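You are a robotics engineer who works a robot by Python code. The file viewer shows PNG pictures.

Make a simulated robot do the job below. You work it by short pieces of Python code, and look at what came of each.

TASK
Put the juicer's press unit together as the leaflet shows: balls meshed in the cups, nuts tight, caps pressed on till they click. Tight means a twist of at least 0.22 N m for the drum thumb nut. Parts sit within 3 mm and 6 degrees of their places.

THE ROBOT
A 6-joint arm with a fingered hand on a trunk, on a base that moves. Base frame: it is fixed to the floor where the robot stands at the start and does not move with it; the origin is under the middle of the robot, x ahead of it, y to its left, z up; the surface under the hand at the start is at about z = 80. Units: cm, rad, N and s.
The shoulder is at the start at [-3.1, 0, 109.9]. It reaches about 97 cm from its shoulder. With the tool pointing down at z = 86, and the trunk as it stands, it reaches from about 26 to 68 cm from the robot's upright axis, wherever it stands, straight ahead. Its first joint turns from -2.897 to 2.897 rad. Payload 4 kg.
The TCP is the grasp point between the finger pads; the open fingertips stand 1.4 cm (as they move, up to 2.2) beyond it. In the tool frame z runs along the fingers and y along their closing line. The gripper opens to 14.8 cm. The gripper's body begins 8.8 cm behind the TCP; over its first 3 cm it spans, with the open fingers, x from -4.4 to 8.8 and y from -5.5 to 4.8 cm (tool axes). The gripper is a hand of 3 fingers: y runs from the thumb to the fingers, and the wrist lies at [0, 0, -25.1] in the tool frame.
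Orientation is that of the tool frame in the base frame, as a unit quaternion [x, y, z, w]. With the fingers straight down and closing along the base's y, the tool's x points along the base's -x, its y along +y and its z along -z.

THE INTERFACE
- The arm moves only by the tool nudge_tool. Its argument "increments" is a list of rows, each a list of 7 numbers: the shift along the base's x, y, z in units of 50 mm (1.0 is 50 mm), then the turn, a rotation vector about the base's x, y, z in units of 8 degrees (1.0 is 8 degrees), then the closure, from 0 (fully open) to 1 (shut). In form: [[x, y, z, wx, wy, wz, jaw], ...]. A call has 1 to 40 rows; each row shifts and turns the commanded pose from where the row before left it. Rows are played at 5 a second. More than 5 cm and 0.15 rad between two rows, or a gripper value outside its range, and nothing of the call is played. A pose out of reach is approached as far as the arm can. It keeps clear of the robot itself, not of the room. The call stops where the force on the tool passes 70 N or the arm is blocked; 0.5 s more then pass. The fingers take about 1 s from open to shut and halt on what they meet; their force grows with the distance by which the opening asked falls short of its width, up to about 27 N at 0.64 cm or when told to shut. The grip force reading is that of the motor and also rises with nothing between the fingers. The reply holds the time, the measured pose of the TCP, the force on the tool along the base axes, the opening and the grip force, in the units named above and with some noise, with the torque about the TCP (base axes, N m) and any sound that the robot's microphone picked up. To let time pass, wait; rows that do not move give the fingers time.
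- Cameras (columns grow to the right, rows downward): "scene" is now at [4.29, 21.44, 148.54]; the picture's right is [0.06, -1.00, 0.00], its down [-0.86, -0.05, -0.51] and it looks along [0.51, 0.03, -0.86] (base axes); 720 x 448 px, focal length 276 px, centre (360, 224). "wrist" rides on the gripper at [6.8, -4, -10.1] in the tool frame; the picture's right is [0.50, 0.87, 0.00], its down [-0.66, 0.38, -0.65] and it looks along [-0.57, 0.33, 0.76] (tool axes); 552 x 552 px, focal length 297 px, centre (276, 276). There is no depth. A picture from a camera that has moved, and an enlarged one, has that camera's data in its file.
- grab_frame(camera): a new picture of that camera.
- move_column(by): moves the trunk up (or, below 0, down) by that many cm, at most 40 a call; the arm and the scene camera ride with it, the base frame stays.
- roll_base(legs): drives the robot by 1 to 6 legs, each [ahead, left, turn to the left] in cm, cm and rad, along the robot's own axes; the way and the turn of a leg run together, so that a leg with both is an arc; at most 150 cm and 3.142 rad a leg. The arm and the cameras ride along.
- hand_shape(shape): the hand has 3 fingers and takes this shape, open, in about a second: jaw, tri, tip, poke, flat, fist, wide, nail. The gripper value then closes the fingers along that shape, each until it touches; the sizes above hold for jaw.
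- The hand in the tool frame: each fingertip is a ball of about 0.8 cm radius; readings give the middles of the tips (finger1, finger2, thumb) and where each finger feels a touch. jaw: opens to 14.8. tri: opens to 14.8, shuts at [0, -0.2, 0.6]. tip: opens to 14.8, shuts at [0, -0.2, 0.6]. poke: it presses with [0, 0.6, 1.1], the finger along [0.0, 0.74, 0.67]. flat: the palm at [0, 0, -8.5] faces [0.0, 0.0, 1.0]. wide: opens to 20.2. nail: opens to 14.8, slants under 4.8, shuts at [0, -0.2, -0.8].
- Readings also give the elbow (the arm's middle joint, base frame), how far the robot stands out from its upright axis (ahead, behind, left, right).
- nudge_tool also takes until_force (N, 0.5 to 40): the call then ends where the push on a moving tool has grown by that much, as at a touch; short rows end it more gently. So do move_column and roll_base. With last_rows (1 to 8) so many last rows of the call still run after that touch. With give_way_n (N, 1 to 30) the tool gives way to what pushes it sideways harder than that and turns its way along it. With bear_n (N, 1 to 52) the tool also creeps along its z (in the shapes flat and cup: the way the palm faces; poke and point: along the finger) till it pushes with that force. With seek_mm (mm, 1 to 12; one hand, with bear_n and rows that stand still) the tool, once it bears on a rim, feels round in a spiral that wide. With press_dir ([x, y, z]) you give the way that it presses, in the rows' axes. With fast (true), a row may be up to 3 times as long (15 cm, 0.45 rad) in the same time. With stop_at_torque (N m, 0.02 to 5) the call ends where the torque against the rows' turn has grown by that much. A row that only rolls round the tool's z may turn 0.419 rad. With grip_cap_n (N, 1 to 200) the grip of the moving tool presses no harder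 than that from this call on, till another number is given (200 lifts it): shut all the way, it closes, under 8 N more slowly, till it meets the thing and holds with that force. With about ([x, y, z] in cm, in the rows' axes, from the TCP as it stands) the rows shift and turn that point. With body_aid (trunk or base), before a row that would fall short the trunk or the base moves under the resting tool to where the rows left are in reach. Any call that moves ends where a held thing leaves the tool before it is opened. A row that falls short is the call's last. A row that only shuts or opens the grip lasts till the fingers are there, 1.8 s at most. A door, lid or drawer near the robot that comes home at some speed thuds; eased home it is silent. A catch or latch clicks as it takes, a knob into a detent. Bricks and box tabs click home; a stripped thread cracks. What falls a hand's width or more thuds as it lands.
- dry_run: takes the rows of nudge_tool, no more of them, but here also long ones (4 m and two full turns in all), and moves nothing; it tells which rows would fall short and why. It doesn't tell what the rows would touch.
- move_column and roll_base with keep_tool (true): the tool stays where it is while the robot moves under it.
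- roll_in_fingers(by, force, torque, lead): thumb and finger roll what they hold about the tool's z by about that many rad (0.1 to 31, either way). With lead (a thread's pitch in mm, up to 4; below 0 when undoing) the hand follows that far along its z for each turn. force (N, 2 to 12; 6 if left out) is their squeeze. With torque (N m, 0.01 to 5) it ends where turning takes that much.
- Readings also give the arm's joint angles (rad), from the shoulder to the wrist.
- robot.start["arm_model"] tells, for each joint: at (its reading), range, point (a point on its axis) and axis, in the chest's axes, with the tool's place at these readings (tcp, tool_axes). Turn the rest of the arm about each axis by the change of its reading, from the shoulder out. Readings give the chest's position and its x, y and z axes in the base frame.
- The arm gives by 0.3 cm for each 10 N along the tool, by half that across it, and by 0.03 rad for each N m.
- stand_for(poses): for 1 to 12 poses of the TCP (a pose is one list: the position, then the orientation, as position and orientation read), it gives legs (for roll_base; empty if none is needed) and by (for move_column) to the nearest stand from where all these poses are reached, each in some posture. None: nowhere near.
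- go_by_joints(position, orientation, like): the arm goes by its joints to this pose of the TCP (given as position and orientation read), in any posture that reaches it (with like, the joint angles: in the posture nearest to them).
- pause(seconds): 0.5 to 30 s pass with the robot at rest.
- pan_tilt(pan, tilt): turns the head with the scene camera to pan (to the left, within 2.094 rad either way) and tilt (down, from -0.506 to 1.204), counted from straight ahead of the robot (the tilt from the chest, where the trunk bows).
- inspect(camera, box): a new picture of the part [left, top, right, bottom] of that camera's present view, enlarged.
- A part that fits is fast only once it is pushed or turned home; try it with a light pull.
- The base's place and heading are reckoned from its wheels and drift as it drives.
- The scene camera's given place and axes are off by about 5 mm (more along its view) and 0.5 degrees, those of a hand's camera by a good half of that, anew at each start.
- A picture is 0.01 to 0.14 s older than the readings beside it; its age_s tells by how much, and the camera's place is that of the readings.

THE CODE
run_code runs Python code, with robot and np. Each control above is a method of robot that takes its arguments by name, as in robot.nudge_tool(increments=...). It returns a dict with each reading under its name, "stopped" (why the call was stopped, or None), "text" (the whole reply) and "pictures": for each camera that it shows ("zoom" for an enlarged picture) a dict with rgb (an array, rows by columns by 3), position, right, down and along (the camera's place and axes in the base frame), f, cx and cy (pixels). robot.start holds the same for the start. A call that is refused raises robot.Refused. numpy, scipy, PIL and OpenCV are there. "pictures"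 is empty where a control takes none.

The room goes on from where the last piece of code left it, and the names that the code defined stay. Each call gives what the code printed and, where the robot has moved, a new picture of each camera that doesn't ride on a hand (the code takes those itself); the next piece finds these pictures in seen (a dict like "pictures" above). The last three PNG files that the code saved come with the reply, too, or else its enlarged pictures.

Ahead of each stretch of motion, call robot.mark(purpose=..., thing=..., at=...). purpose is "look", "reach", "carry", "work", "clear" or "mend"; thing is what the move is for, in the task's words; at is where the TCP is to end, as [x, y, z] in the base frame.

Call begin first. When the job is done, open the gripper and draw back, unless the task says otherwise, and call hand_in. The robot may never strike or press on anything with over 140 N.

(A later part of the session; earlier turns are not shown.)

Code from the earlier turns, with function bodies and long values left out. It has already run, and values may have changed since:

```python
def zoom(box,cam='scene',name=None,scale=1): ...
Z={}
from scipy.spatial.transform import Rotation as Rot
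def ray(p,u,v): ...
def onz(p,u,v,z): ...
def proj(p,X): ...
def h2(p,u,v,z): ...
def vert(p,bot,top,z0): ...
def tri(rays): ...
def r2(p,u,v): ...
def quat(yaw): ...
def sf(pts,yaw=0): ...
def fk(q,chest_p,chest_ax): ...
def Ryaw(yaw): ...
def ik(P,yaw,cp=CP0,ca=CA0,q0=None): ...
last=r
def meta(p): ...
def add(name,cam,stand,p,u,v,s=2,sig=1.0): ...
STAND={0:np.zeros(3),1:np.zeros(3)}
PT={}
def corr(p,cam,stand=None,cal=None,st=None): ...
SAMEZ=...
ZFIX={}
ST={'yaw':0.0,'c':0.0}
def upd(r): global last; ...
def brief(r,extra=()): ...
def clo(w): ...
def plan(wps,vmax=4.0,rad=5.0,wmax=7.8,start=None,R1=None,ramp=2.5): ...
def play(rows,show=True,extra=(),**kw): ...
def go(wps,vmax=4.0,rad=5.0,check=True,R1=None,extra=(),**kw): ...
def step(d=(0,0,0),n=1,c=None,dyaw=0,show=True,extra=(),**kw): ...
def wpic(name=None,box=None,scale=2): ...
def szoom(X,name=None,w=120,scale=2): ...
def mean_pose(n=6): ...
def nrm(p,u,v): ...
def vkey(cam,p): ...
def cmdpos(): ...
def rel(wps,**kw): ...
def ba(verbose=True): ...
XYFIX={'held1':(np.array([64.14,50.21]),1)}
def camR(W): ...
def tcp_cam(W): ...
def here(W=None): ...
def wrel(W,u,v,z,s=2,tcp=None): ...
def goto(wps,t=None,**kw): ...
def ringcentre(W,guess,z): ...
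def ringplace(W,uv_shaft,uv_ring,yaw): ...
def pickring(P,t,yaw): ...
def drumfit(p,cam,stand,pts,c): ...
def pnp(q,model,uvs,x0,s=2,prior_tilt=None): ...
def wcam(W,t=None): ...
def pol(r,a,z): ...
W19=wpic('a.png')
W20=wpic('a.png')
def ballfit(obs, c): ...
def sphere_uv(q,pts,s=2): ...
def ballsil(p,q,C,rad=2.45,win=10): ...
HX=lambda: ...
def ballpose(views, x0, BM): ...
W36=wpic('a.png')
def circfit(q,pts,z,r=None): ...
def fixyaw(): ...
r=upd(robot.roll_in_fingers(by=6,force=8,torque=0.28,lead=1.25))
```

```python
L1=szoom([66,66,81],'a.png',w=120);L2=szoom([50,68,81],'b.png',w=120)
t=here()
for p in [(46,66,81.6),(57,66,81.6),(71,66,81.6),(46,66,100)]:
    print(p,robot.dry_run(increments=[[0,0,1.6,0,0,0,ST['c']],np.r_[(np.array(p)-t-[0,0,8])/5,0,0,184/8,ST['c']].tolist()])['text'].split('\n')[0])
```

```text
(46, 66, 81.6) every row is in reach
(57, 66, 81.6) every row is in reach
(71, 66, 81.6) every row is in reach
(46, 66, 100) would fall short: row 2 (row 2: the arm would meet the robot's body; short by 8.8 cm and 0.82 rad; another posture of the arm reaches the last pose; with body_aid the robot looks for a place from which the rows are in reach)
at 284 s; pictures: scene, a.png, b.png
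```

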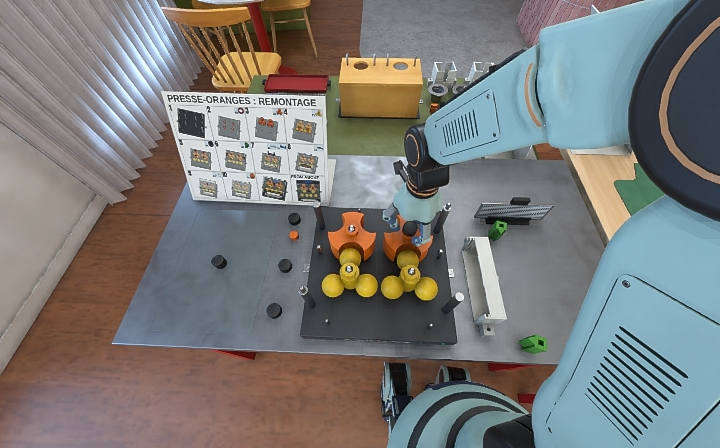

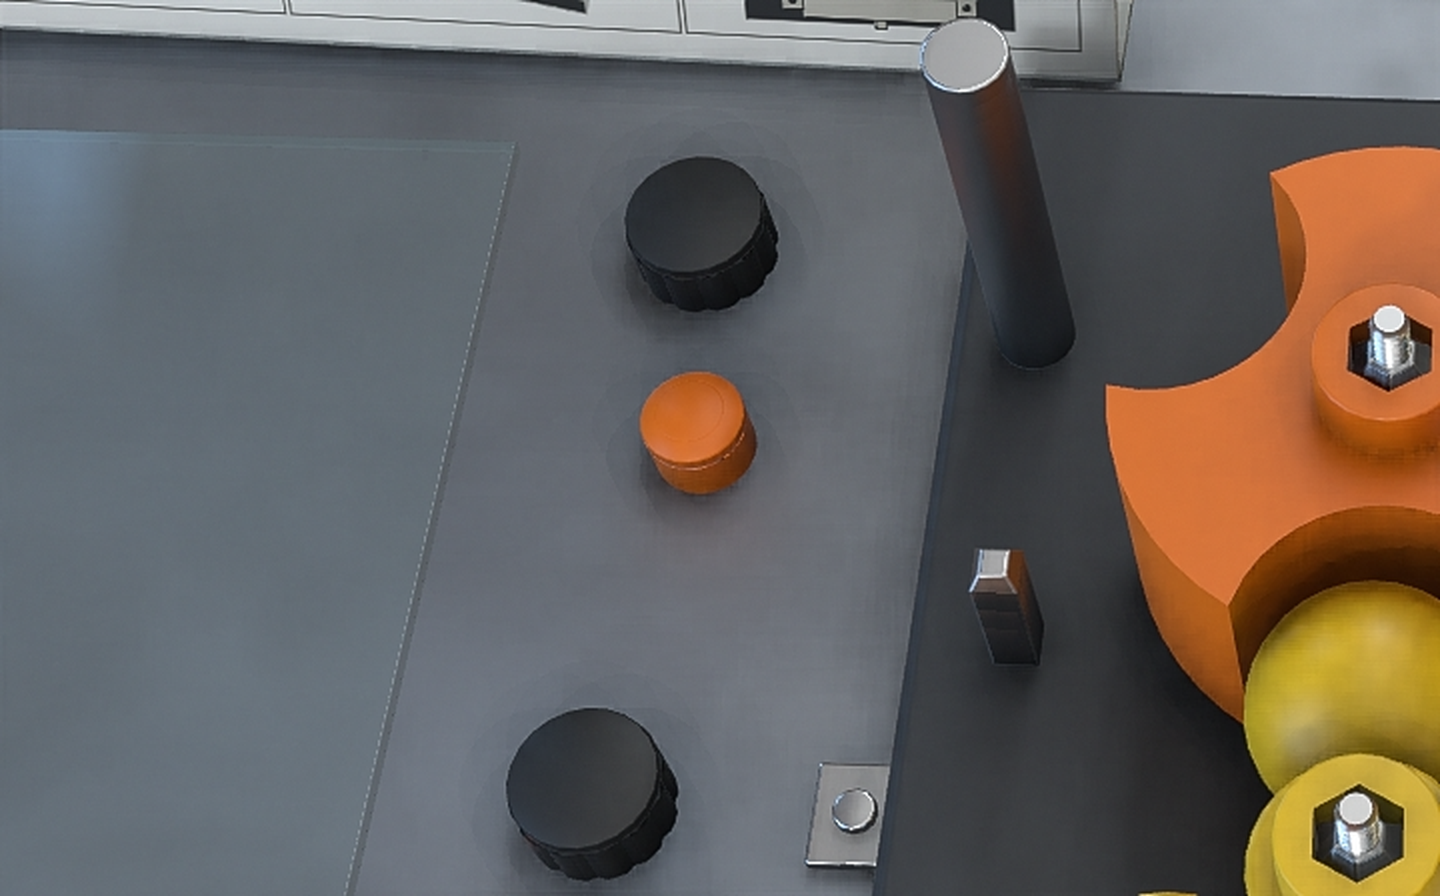

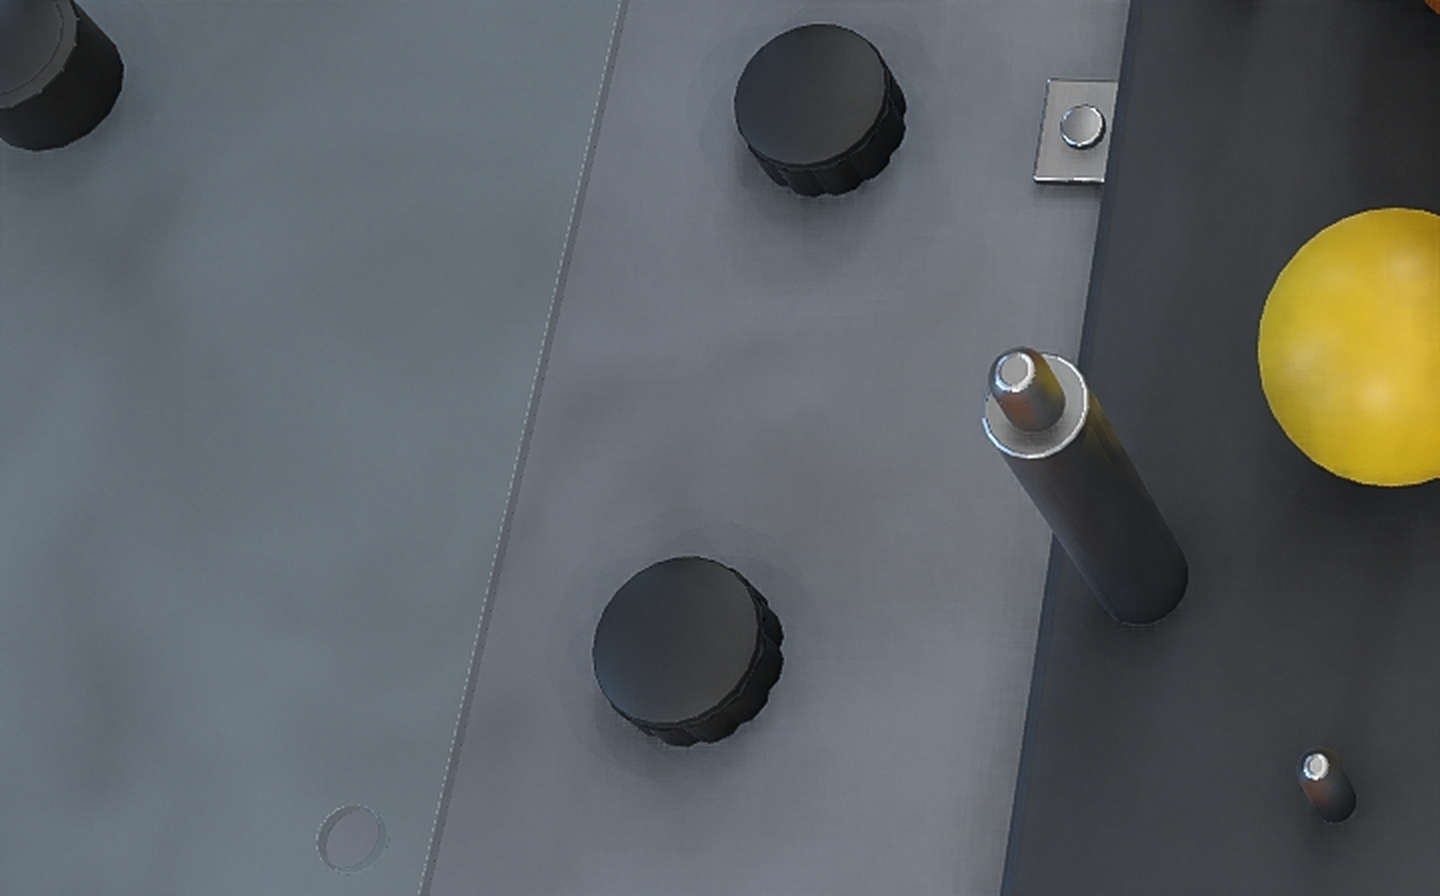

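```python
qs=corr(meta(L1),'s');qs2=corr(meta(L2),'s')
NUT={'nut2':h2(qs,694,214,81.72),'nut4':h2(qs,583,778,81.72),'nut3':h2(qs2,675,640,81.72),'cap1':h2(qs,693,417,81.6)};print(NUT)
add('cap1','s',2,L1,693,417);add('cap1','s',0,Z['b1'],310,513);add('cap1','w',2,W19,884,319,sig=1);add('cap1','w',2,W20,935,291,sig=1)
robot.mark(purpose='clear',thing='drum thumb nut',at=[64,36.6,101])
t=here()
r=goto([((t[0],t[1],96),ST['yaw'],None),((t[0]+2,t[1]+4,102),ST['yaw']+25,clo(4.8))],t=t,rad=3)
robot.mark(purpose='reach',thing='drum thumb nut',at=[72.7,67.5,81.7])
r=upd(robot.roll_base(legs=[[-8.7,6.5,0]]));brief(r,('robot x','chest','stands'))
A1=szoom([50,36,88],'a.png',w=150);A2=szoom([58,62,86],'b.png',w=150);A3=szoom([66,36,90],'c.png',w=120)
```

```text
{'nut2': array([72.15, 67.87, 81.72]), 'nut4': array([57.7 , 67.6 , 81.72]), 'nut3': array([46.04, 67.96, 81.72]), 'cap1': array([66.73, 66.9 , 81.6 ])}
t 285.9 p [65.95, 40.6, 101.97] yaw -158.8 tilt [0.11 0.02] F [0.1, 0.0, 0.0] T [-0.03, 0.02, 0.0] w 4.66 gf 0.1  
    joints allow a turn about the tool's z of: [1.222, -4.538]
t 287.4 p [57.23, 47.18, 102.0] yaw -158.8 tilt [0.11 0.02] F [0.3, -0.9, 0.5] T [0.01, 0.01, 0.0] w 4.66 gf 0.0  
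    robot x, y, heading: [18.84, 30.44, -0.007]
    stands out: [45.7, 29.2, 33.3, 26.0]
    chest position: [12.64, 30.69, 110.46]
    chest axes: [[0.9882, -0.0071, -0.1529], [0.0072, 1.0, -0.0002], [0.1529, -0.0009, 0.9882]]
at 287 s; pictures: scene, a.png, b.png, c.png
```

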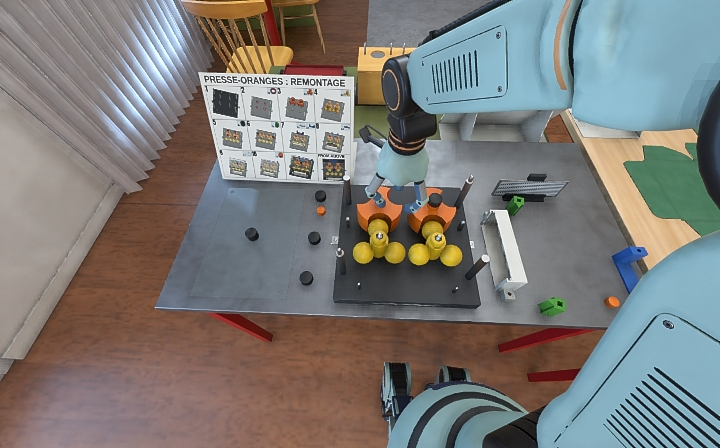

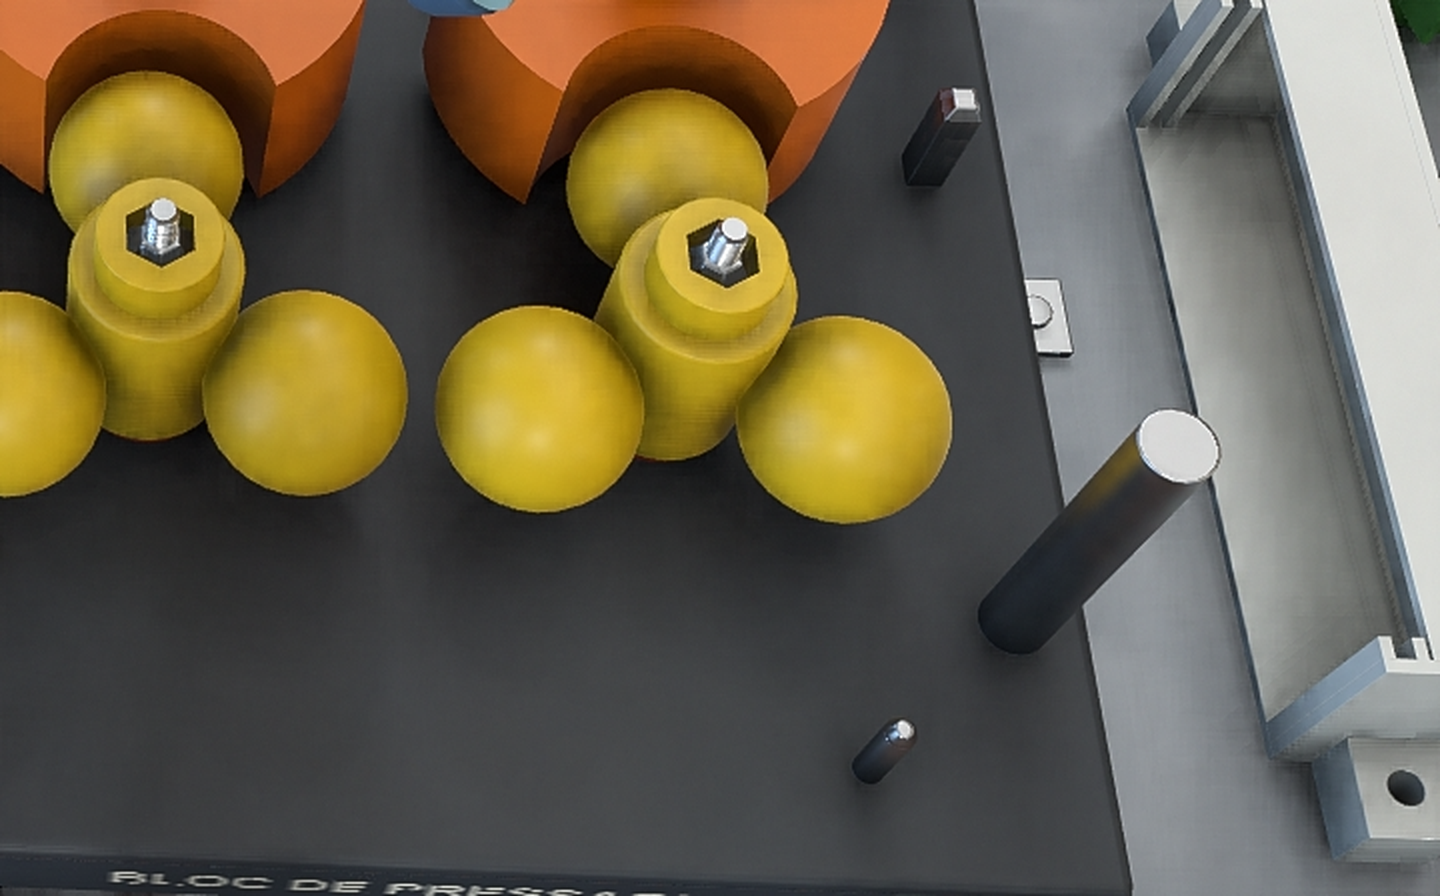

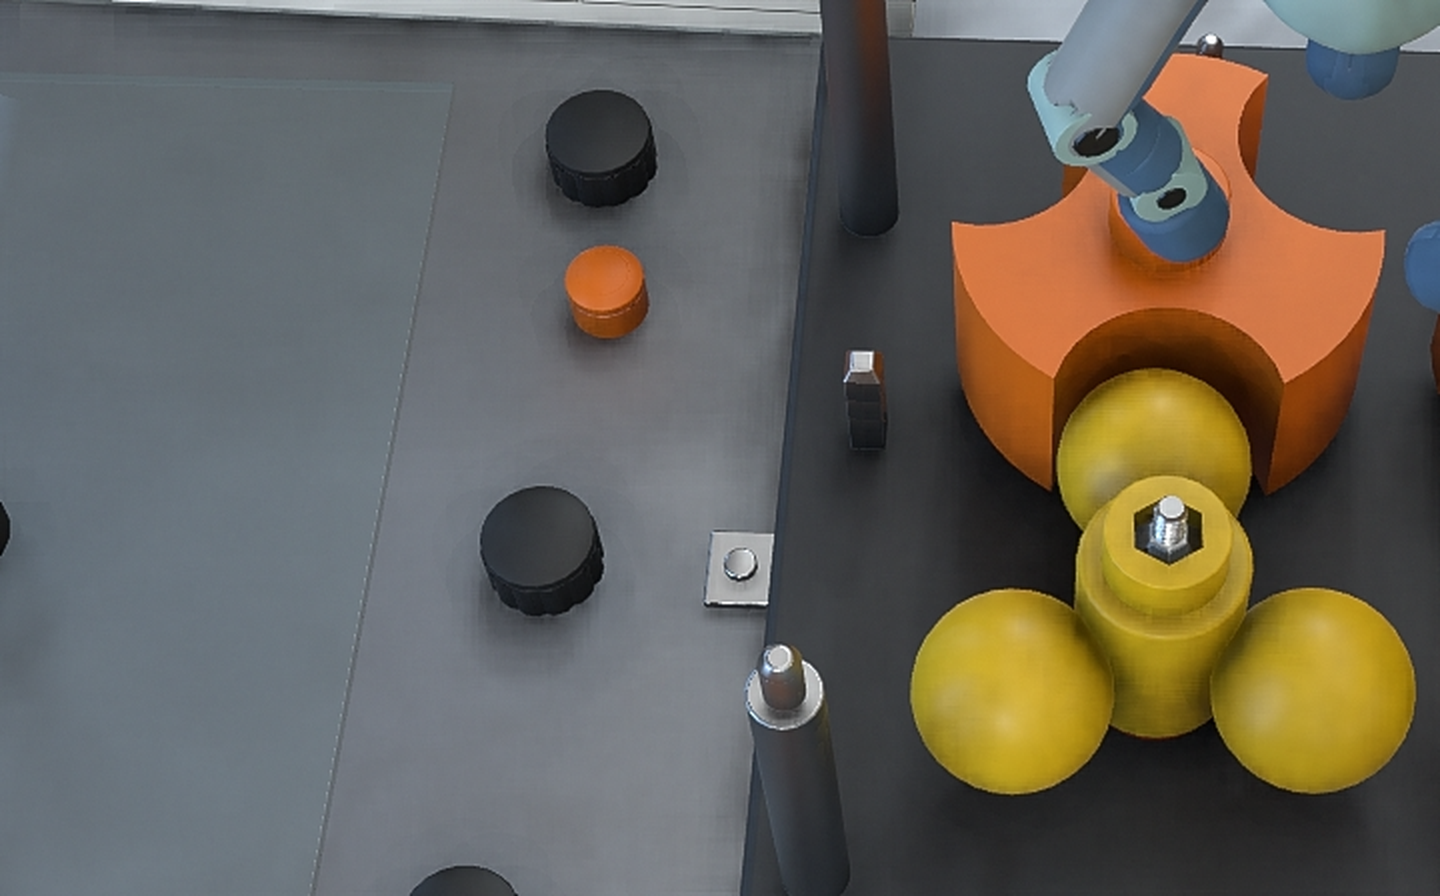

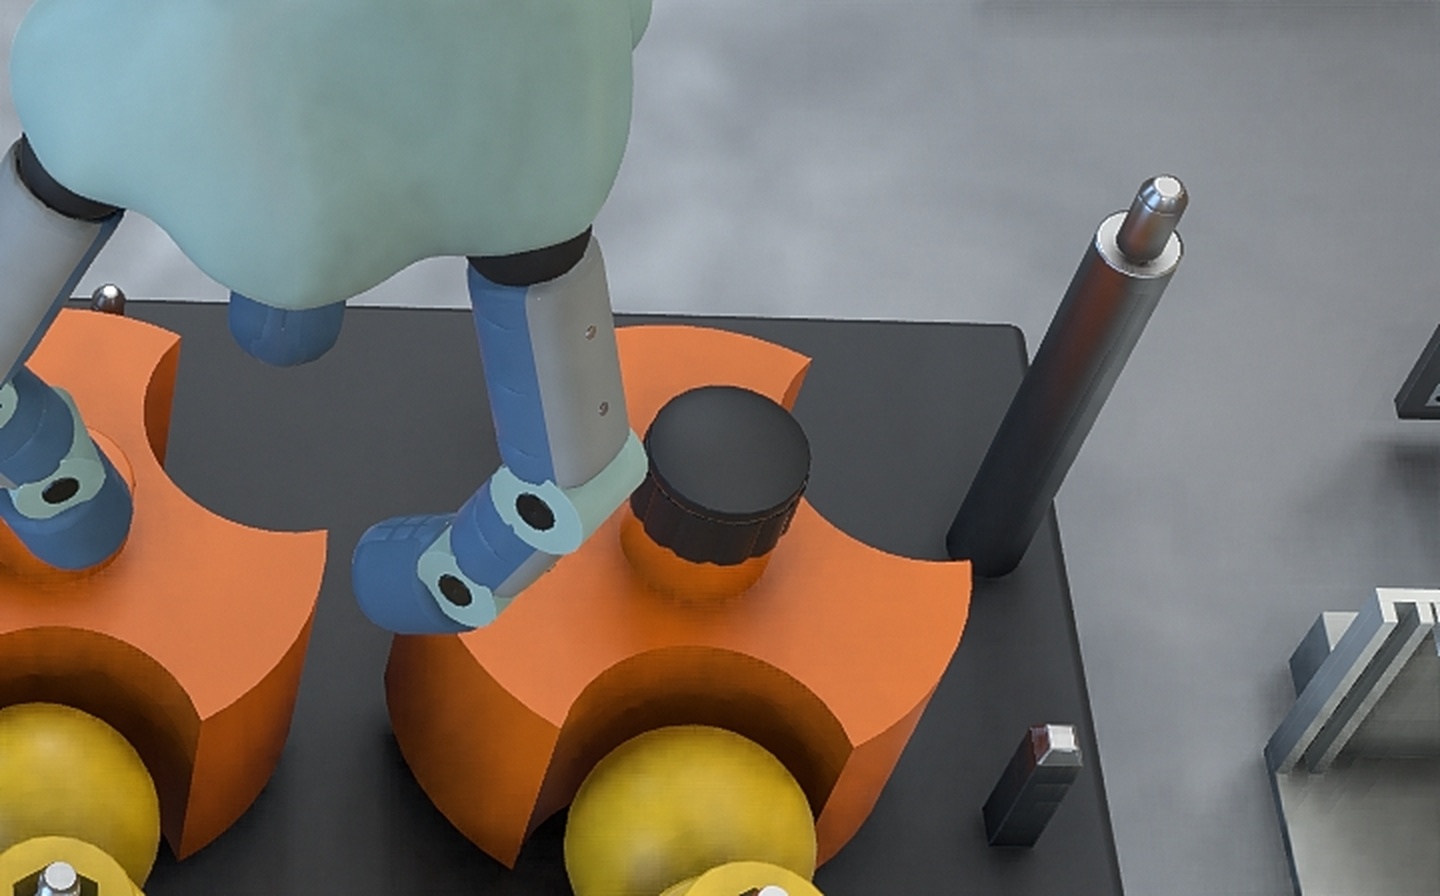

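```python
STAND[3]=np.zeros(3);REF=3
for n,u,v in [('FL',164,208),('FR',734,229),('postFR',1178,445),('pinFR',903,729),('sqR',963,98),('trayF',1406,787)]: add(n,'s',3,A1,u,v)
for n,u,v in [('FL',1170,507),('postFL',778,657),('sqL',861,360),('pinBL',1211,39),('cap1',604,277),('nut2',599,131),('nut4',539,536)]: add(n,'s',3,A2,u,v)
for n,u,v in [('postRR',1166,186),('sqR',1060,738),('pinBL',110,291)]: add(n,'s',3,A3,u,v)
add('nut2','s',2,L1,694,214);add('nut4','s',2,L1,583,778);add('nut3','s',2,L2,675,640);add('nut3','s',0,Z['b3'],140,525);add('nut2','s',0,Z['b1'],331,367);add('nut2','w',2,W19,869,418,sig=1);add('nut4','w',2,W19,984,90,sig=1.2)
for k,v in NUT.items(): PT[k]=v.copy()
SAMEZ.append(['nut1','nut2','nut3','nut4'])
res=ba()
for n in ['RL','RR','FL','FR','nut2','nut3','nut4','cap1']: print(n,PT[n])
qs=corr(meta(A3),'s');o,d=r2(qs,728,449);k=np.dot(PT['RR'][:2]-o[:2],d[:2])/np.dot(d[:2],d[:2]);print('RR nut top',o+k*d)
a,b=h2(qs,559,727,90.25),h2(qs,854,746,90.25);print('RR drum yaw',np.degrees(np.arctan2(*(a-b)[1::-1]))-90,'plate',np.degrees(np.arctan2(*(PT['RL']-PT['RR'])[1::-1]))-90)
P=PT['nut2'];robot.mark(purpose='reach',thing='drum thumb nut',at=[P[0],P[1],81.7])
r=goto([((P[0]-2,P[1]-1,101),-105,None),((P[0],P[1],96),-105,None),((P[0],P[1],86.5),-105,clo(4.5))],rad=5)
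W39=wpic('a.png')
```

```text
rms 0.37 S [-0.07  0.47 -0.2 ] [ 0.09 -0.75 -0.05] W [-0.15 -0.13  0.37] [0.37 0.28 0.3 ] {0: ([0.01, 0.59], 0.03), 1: ([-0.17, 0.19], 0.07), 2: ([-0.14, 0.14], 0.06), 3: ([0.0, 0.0], 0.0)}
RL [63.55 50.31 92.83]
RR [63.81 36.74 92.83]
FL [53.39 50.11 92.83]
FR [53.65 36.55 92.84]
nut2 [72.11 68.07 81.54]
nut3 [45.94 68.15 81.54]
nut4 [57.63 67.81 81.54]
cap1 [66.77 67.19 81.24]
RR nut top [63.82 36.75 93.4 ]
RR drum yaw -1.0562120213716497 plate 1.1022009188652504
t 290.4 p [72.01, 68.11, 86.51] yaw -105.0 tilt [-0.02 -0.16] F [0.0, 0.5, 0.2] T [0.04, 0.03, 0.01] w 4.5 gf 0.0  
    joints allow a turn about the tool's z of: [2.094, -3.84]
at 290 s; pictures: scene, a.png
```

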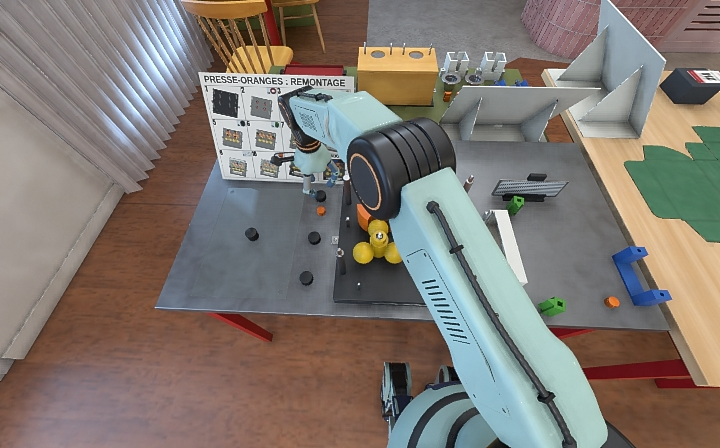

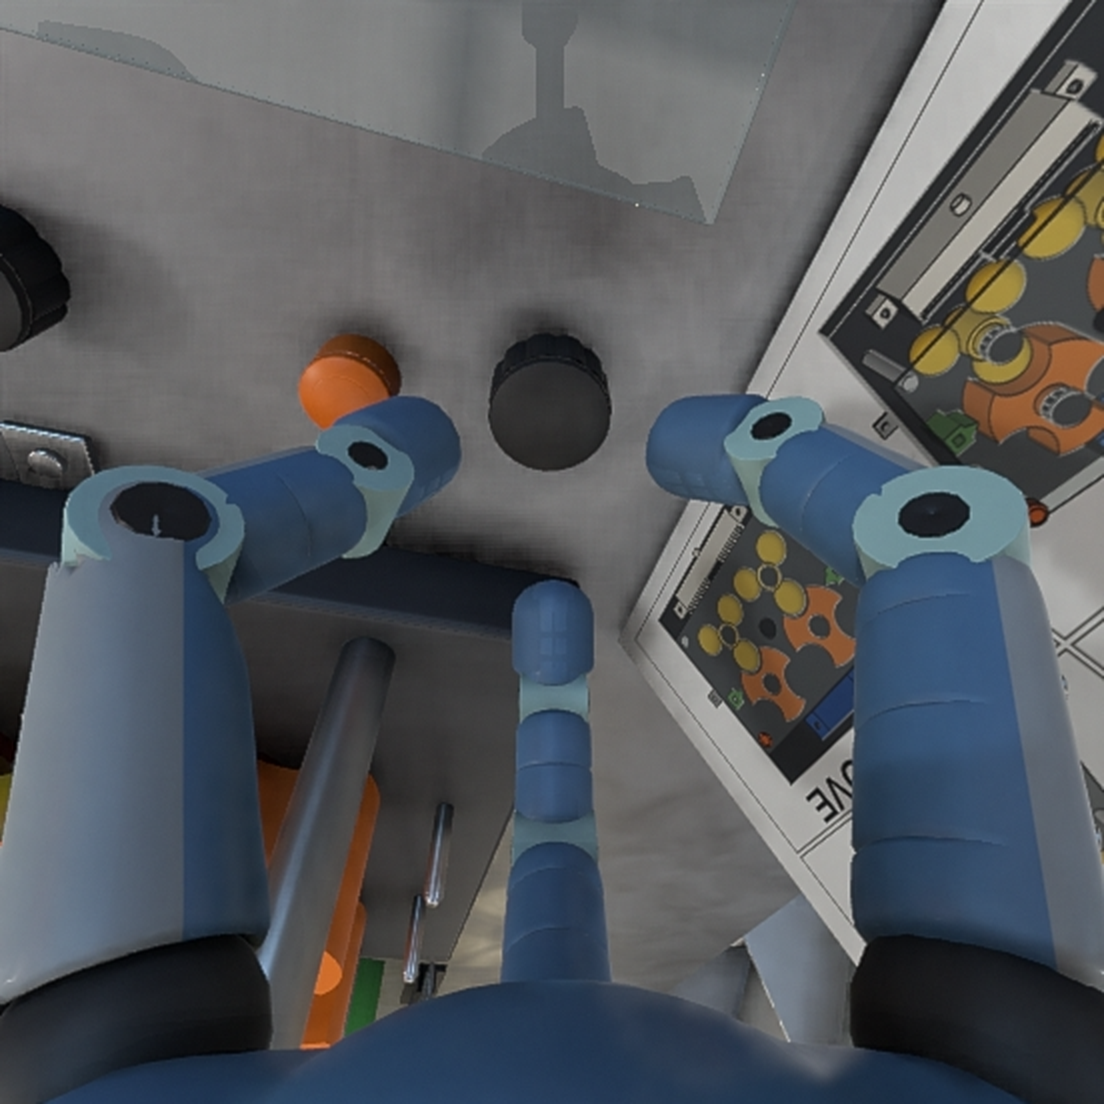

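```python
def picknut(W,u,v,name,zt=81.6,zg=81.65,cap=6):
    add(name,'w',REF,W,u,v,sig=.7)
    q,t=wcam(W);P=h2(q,u,v,zt);print('seen',P,'fit',PT[name])
    goto([((P[0],P[1],84),ST['yaw'],None),((P[0],P[1],zg+0.55),round(ST['yaw']),None)],t=t,vmax=2.5)
    r=step((0,0,-0.55),n=2,until_force=2,show=False)
    r=step(n=3,c=1.0,grip_cap_n=cap,extra=('fingertips',))
    return here()
t=picknut(W39,550,415,'nut2');print(t)
P=PT['RL'];robot.mark(purpose='carry',thing='drum thumb nut',at=[P[0],P[1],93.8])
r=goto([((t[0],t[1],101.5),-105,None),((P[0],P[1],101.5),-45,None),((P[0],P[1],98.2),-45,None)],t=t,rad=4,vmax=3.5,extra=('fingertips',))
W40=wpic('a.png');s=szoom([P[0],P[1],95],'c.png',w=120)
```

```text
seen [72.01 68.14 81.6 ] fit [72.11 68.07 81.54]
t 291.5 p [72.05, 68.11, 82.22] yaw -105.1 tilt [-0.05  0.25] F [-0.2, -0.3, -0.6] T [-0.01, 0.02, -0.01] w 4.5 gf 0.0  
    joints allow a turn about the tool's z of: [2.094, -3.84]
t 293.8 p [72.08, 68.02, 81.7] yaw -105.1 tilt [0.04 0.32] F [0.7, 0.8, 0.0] T [-0.04, 0.0, 0.0] w 2.96 gf 5.9  
    mean force: [-0.1, 0.07, 0.05]
    fingertips: [[2.04, 1.1, 0.58], [-1.93, 1.14, 0.44], [-0.03, -2.2, 0.55]]
    touch: [[1.52, 0.92, 0.48], [-1.35, 0.81, 0.66], [0.23, -1.62, 0.62]]
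    joints allow a turn about the tool's z of: [2.094, -3.84]
[72.05 68.02 81.67]
t 297.5 p [63.39, 50.33, 98.19] yaw -44.7 tilt [ 0.08 -0.41] F [-0.6, -0.3, 0.6] T [-0.01, 0.01, -0.02] w 2.99 gf 4.4  
    fingertips: [[2.05, 1.18, 0.55], [-1.91, 1.2, 0.53], [0.06, -2.23, 0.46]]
    touch: [[1.55, 0.88, 0.65], [-1.4, 0.8, 0.62], [0.09, -1.56, 0.62]]
    joints allow a turn about the tool's z of: [3.316, -2.618]
at 297 s; pictures: scene, a.png, c.png
```

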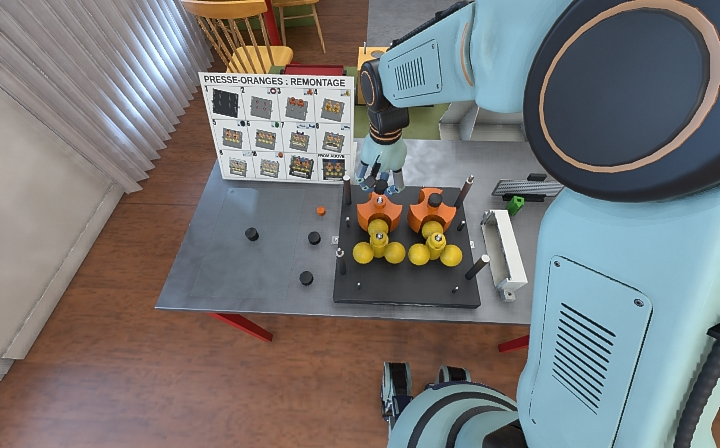

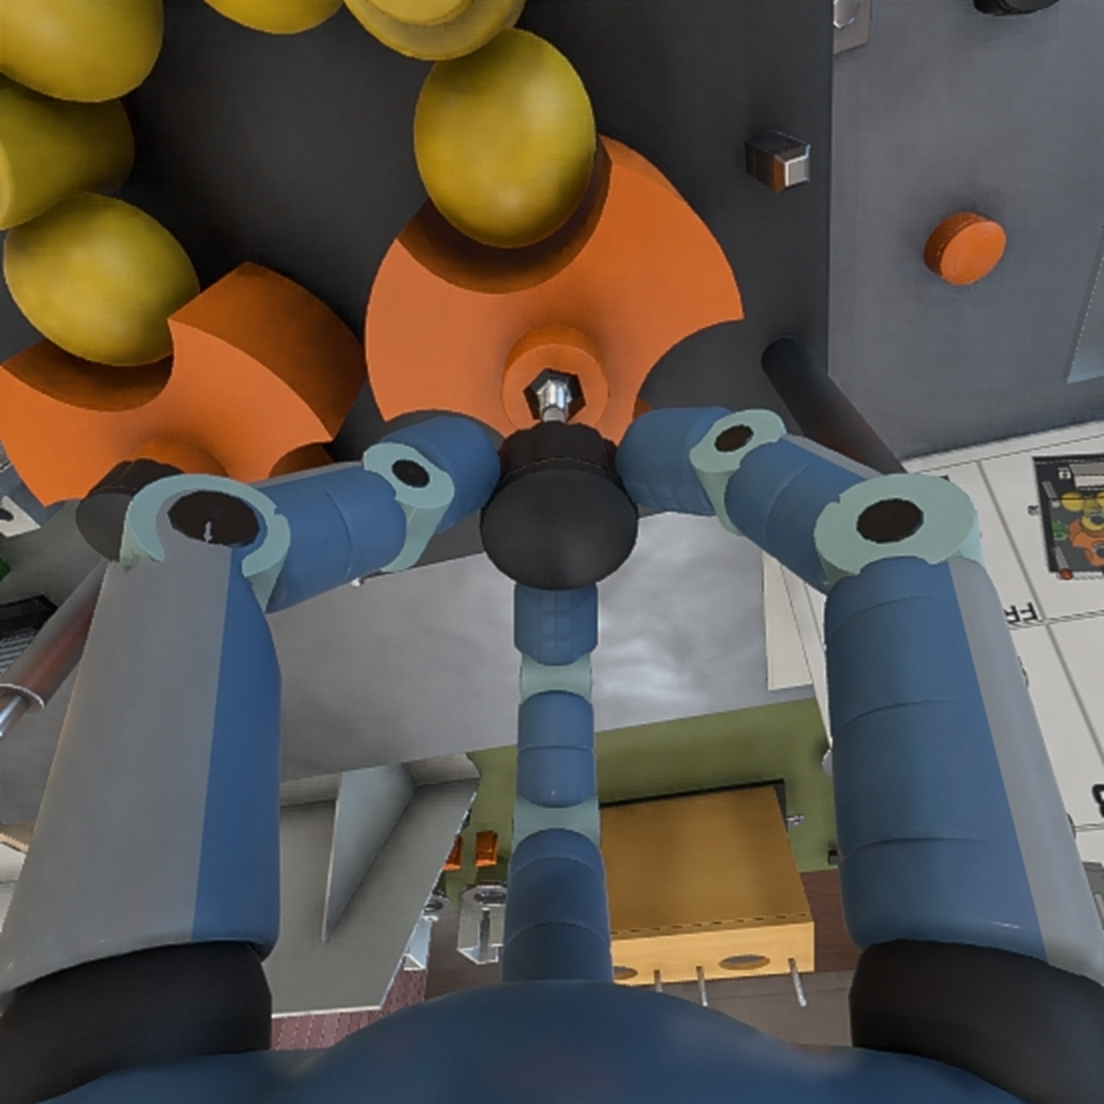

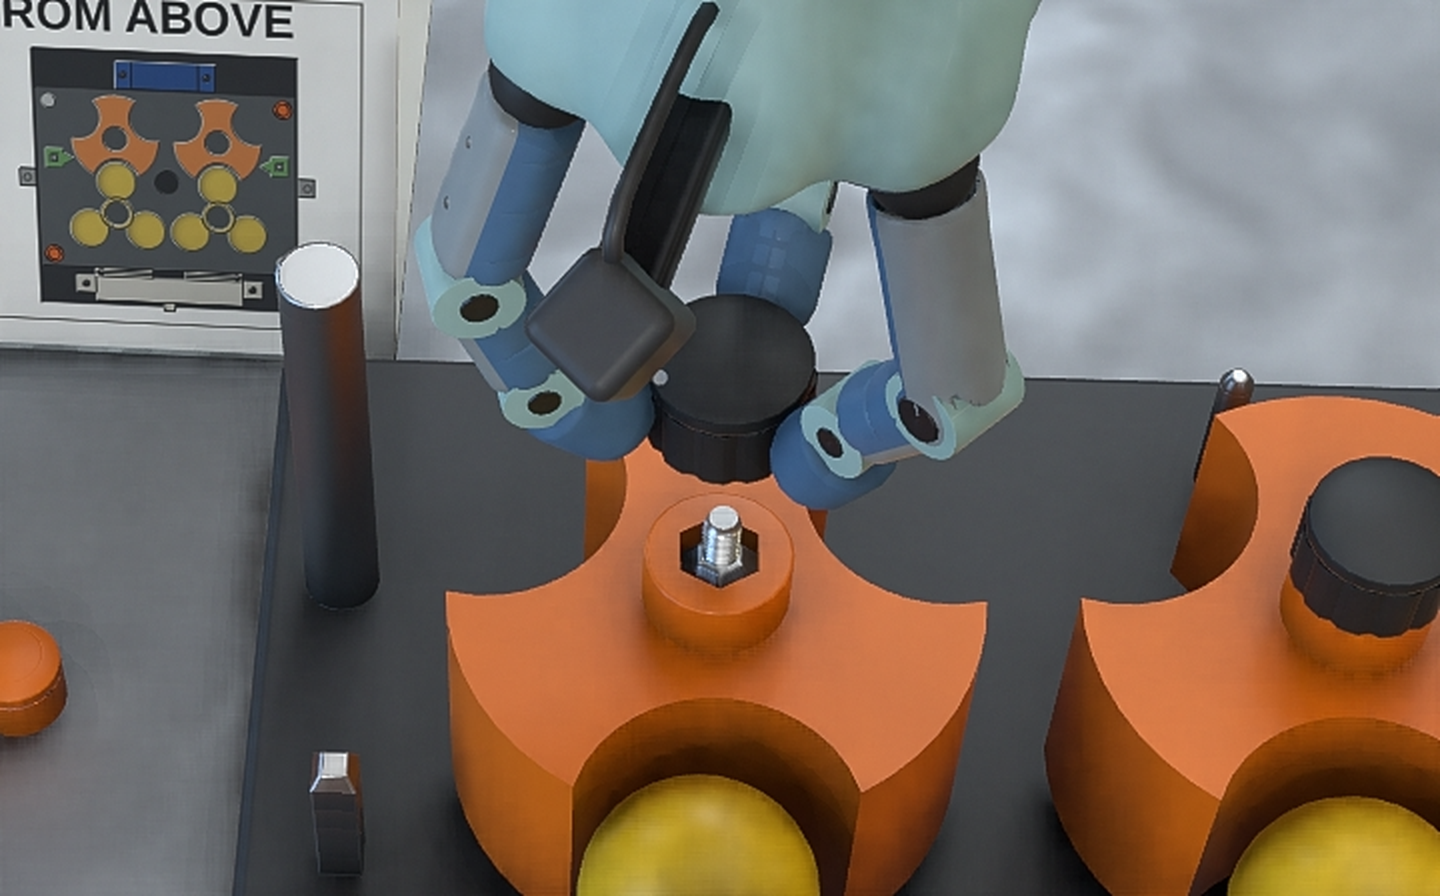

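```python
def tipc(r=None):
    r=last if r is None else r
    m=np.mean(r['fingertips'],0);m[2]=0;return Rot.from_quat(r['orientation']).as_matrix()@m
t=here(W40);print(t,last['position'],cmdpos(),tcp_cam(W40),tipc())
add('heldN2','w',3,W40,559,529,sig=.8);add('heldN2','s',3,s,735,357);XYFIX['heldN2']=((t+tipc())[:2],3);ZFIX['heldN2']=t[2]-0.05;PT['heldN2']=t.copy()
add('heldN1','w',2,W36,559,530,sig=.8);XYFIX['heldN1']=(np.array([63.89-0.04,36.55+0.09]),2);ZFIX['heldN1']=98.09-0.03;PT['heldN1']=np.array([63.8,36.7,98.1])
for n,u,v,sg in [('RR',548,417,.8),('FR',939,197,1),('postRR',62,255,1),('RL',721,674,1)]: add(n,'w',2,W36,u,v,sig=sg)
for n,u,v,sg in [('RL',555,415,.8),('sqL',797,170,1),('cap1',972,250,1)]: add(n,'w',3,W40,u,v,sig=sg)
for n,u,v in [('RL',723,517),('postRL',319,274),('sqL',334,764),('pinBR',1239,375)]: add(n,'s',3,s,u,v)
res=ba();print(PT['heldN2'],PT['RL'],PT['RL']-PT['heldN2'],res[-14:].round(1).tolist())
```

```text
[63.39 50.37 98.17] [63.39, 50.33, 98.19] [63.52 50.29 98.13] [63.25 50.49 98.19] [-0.01  0.08 -0.  ]
rms 0.4 S [-0.09  0.44 -0.17] [ 0.09 -0.78 -0.08] W [-0.15 -0.1   0.44] [0.36 0.31 0.28] {0: ([0.01, 0.58], 0.05), 1: ([-0.17, 0.22], 0.08), 2: ([-0.15, 0.17], 0.09), 3: ([0.0, 0.0], 0.0)}
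[63.41 50.45 98.16] [63.58 50.39 92.79] [ 0.16 -0.07 -5.36] [[-0.1, 0.4], [-0.3, 0.8], [-0.4, 0.0], [-0.4, -1.3], [0.3, 0.2], [0.3, 0.4], [0.1, 0.6], [0.5, -0.3], [-0.4, -0.6], [-1.4, 1.4], [0.3, -0.1], [-0.3, 0.3], [-0.3, -0.2], [-0.1, -0.1]]
at 297 s; pictures: scene
```

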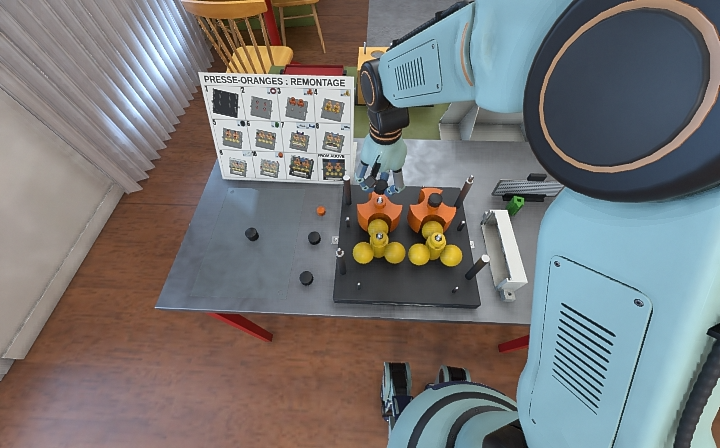

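```python
def setnut(d,yaw,zh=95.2):
    t=here();dz=zh-t[2]
    rel([((d[0],d[1],dz/2),yaw,None),((d[0],d[1],dz),yaw,None)],vmax=2)
    r=step((0,0,-1.8),n=7,until_force=2.5,extra=('fingertips',));print(cmdpos());return r
r=setnut((0.15,-0.07),-45)
W41=wpic('a.png',box=[176,150,376,350])
```

```text
t 298.6 p [63.58, 50.27, 95.21] yaw -45.4 tilt [0.04 0.11] F [-0.7, 0.1, -0.1] T [-0.02, 0.03, -0.01] w 2.99 gf 4.0  
    touch: [[1.46, 0.98, 0.61], [-1.4, 0.71, 0.58], [0.09, -1.6, 0.54]]
    joints allow a turn about the tool's z of: [3.316, -2.618]
t 300.3 p [63.56, 50.29, 93.98] yaw -45.4 tilt [0.04 0.11] F [-3.4, 0.6, -2.4] T [0.02, 0.01, 0.02] w 3.02 gf 4.9 STOP: stopped in row 6: the force on the tool changed by as much as was asked; the commanded pose now lies on the row's line, as far along as the tool got
    fingertips: [[1.99, 1.06, 0.61], [-1.94, 1.09, 0.59], [0.07, -2.4, 0.63]]
    touch: [[1.58, 0.85, 0.63], [-1.4, 0.79, 0.51], [-0.01, -1.66, 0.65]]
    joints allow a turn about the tool's z of: [3.316, -2.618]
    stopped in row 6: the force on the tool changed by as much as was asked; the commanded pose now lies on the row's line, as far along as the tool got
[63.69 50.24 94.06]
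at 300 s; pictures: scene, a.png
```

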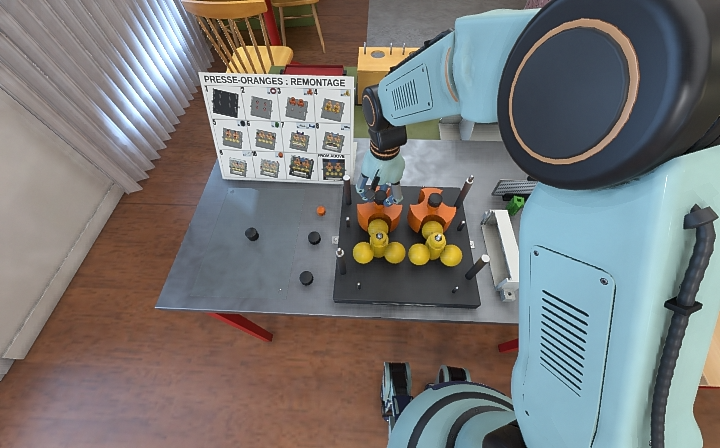

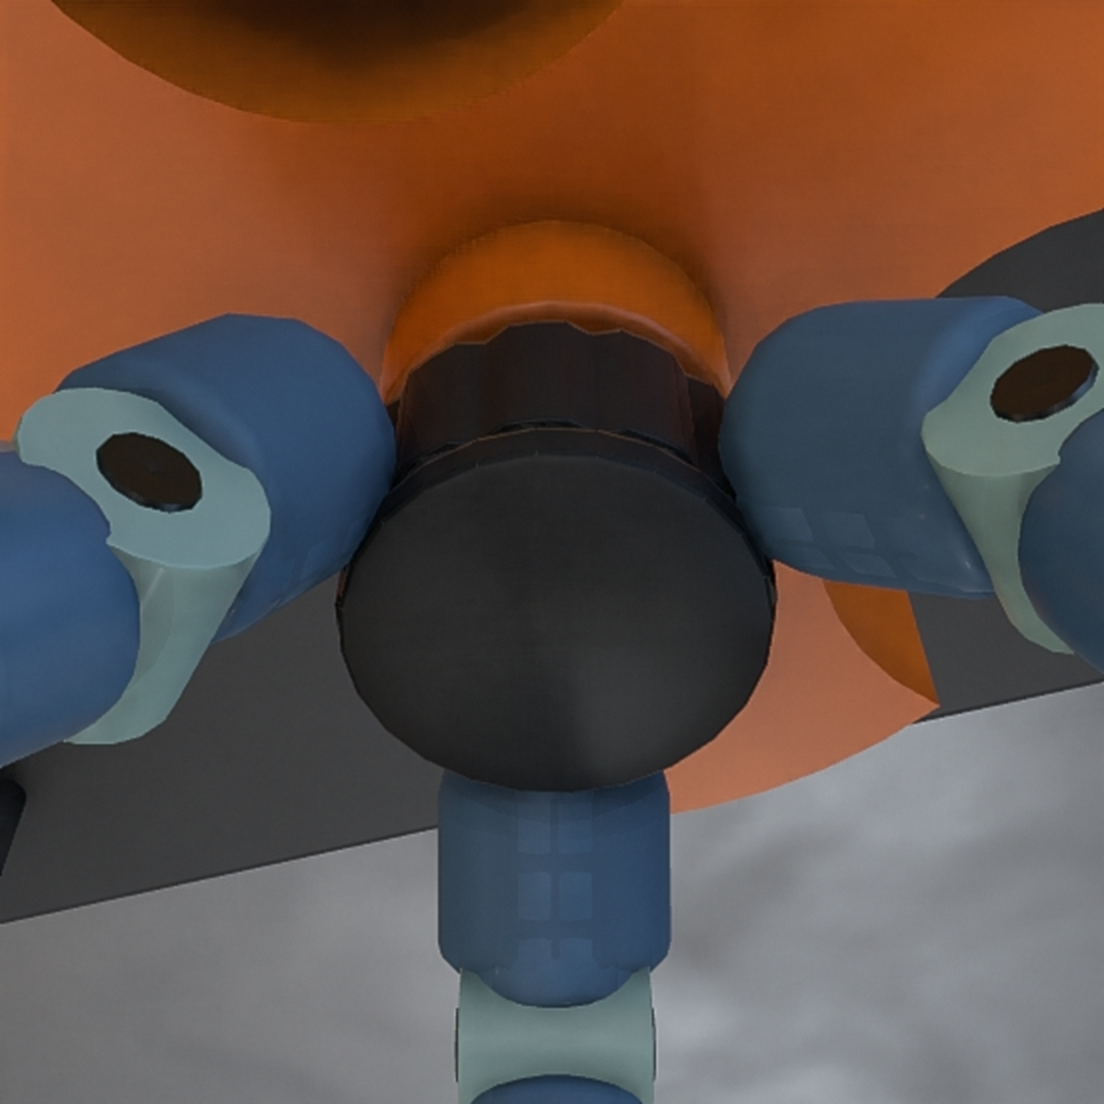

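```python
robot.mark(purpose='work',thing='drum thumb nut',at=[63.55,50.3,93.3])
r=step((-0.12,0.0,-0.2),n=1)
r=upd(robot.roll_in_fingers(by=31,force=8,torque=0.28,lead=1.25));brief(r);fixyaw()
W42=wpic('a.png',box=[176,150,376,350]);s=szoom([63.6,46,92],'c.png',w=120)
```

```text
t 301.0 p [63.52, 50.28, 93.93] yaw -45.4 tilt [0.04 0.11] F [-2.4, 0.5, -0.9] T [-0.05, 0.02, 0.0] w 2.94 gf 4.3  
    touch: [[1.45, 0.81, 0.55], [-1.34, 0.76, 0.61], [0.07, -1.65, 0.62]]
    joints allow a turn about the tool's z of: [3.316, -2.618]
t 360.8 p [63.52, 50.33, 93.37] yaw -215.6 tilt [0.28 0.51] F [0.2, 0.2, 0.2] T [0.0, -0.03, -0.03] w 3.86 gf 0.0  
    mean force: [-0.09, 0.23, -0.23]
    fingers rolled: 18.675
    strokes: 7
yaw -215.6 est -215.5
at 361 s; pictures: scene, a.png, c.png
```

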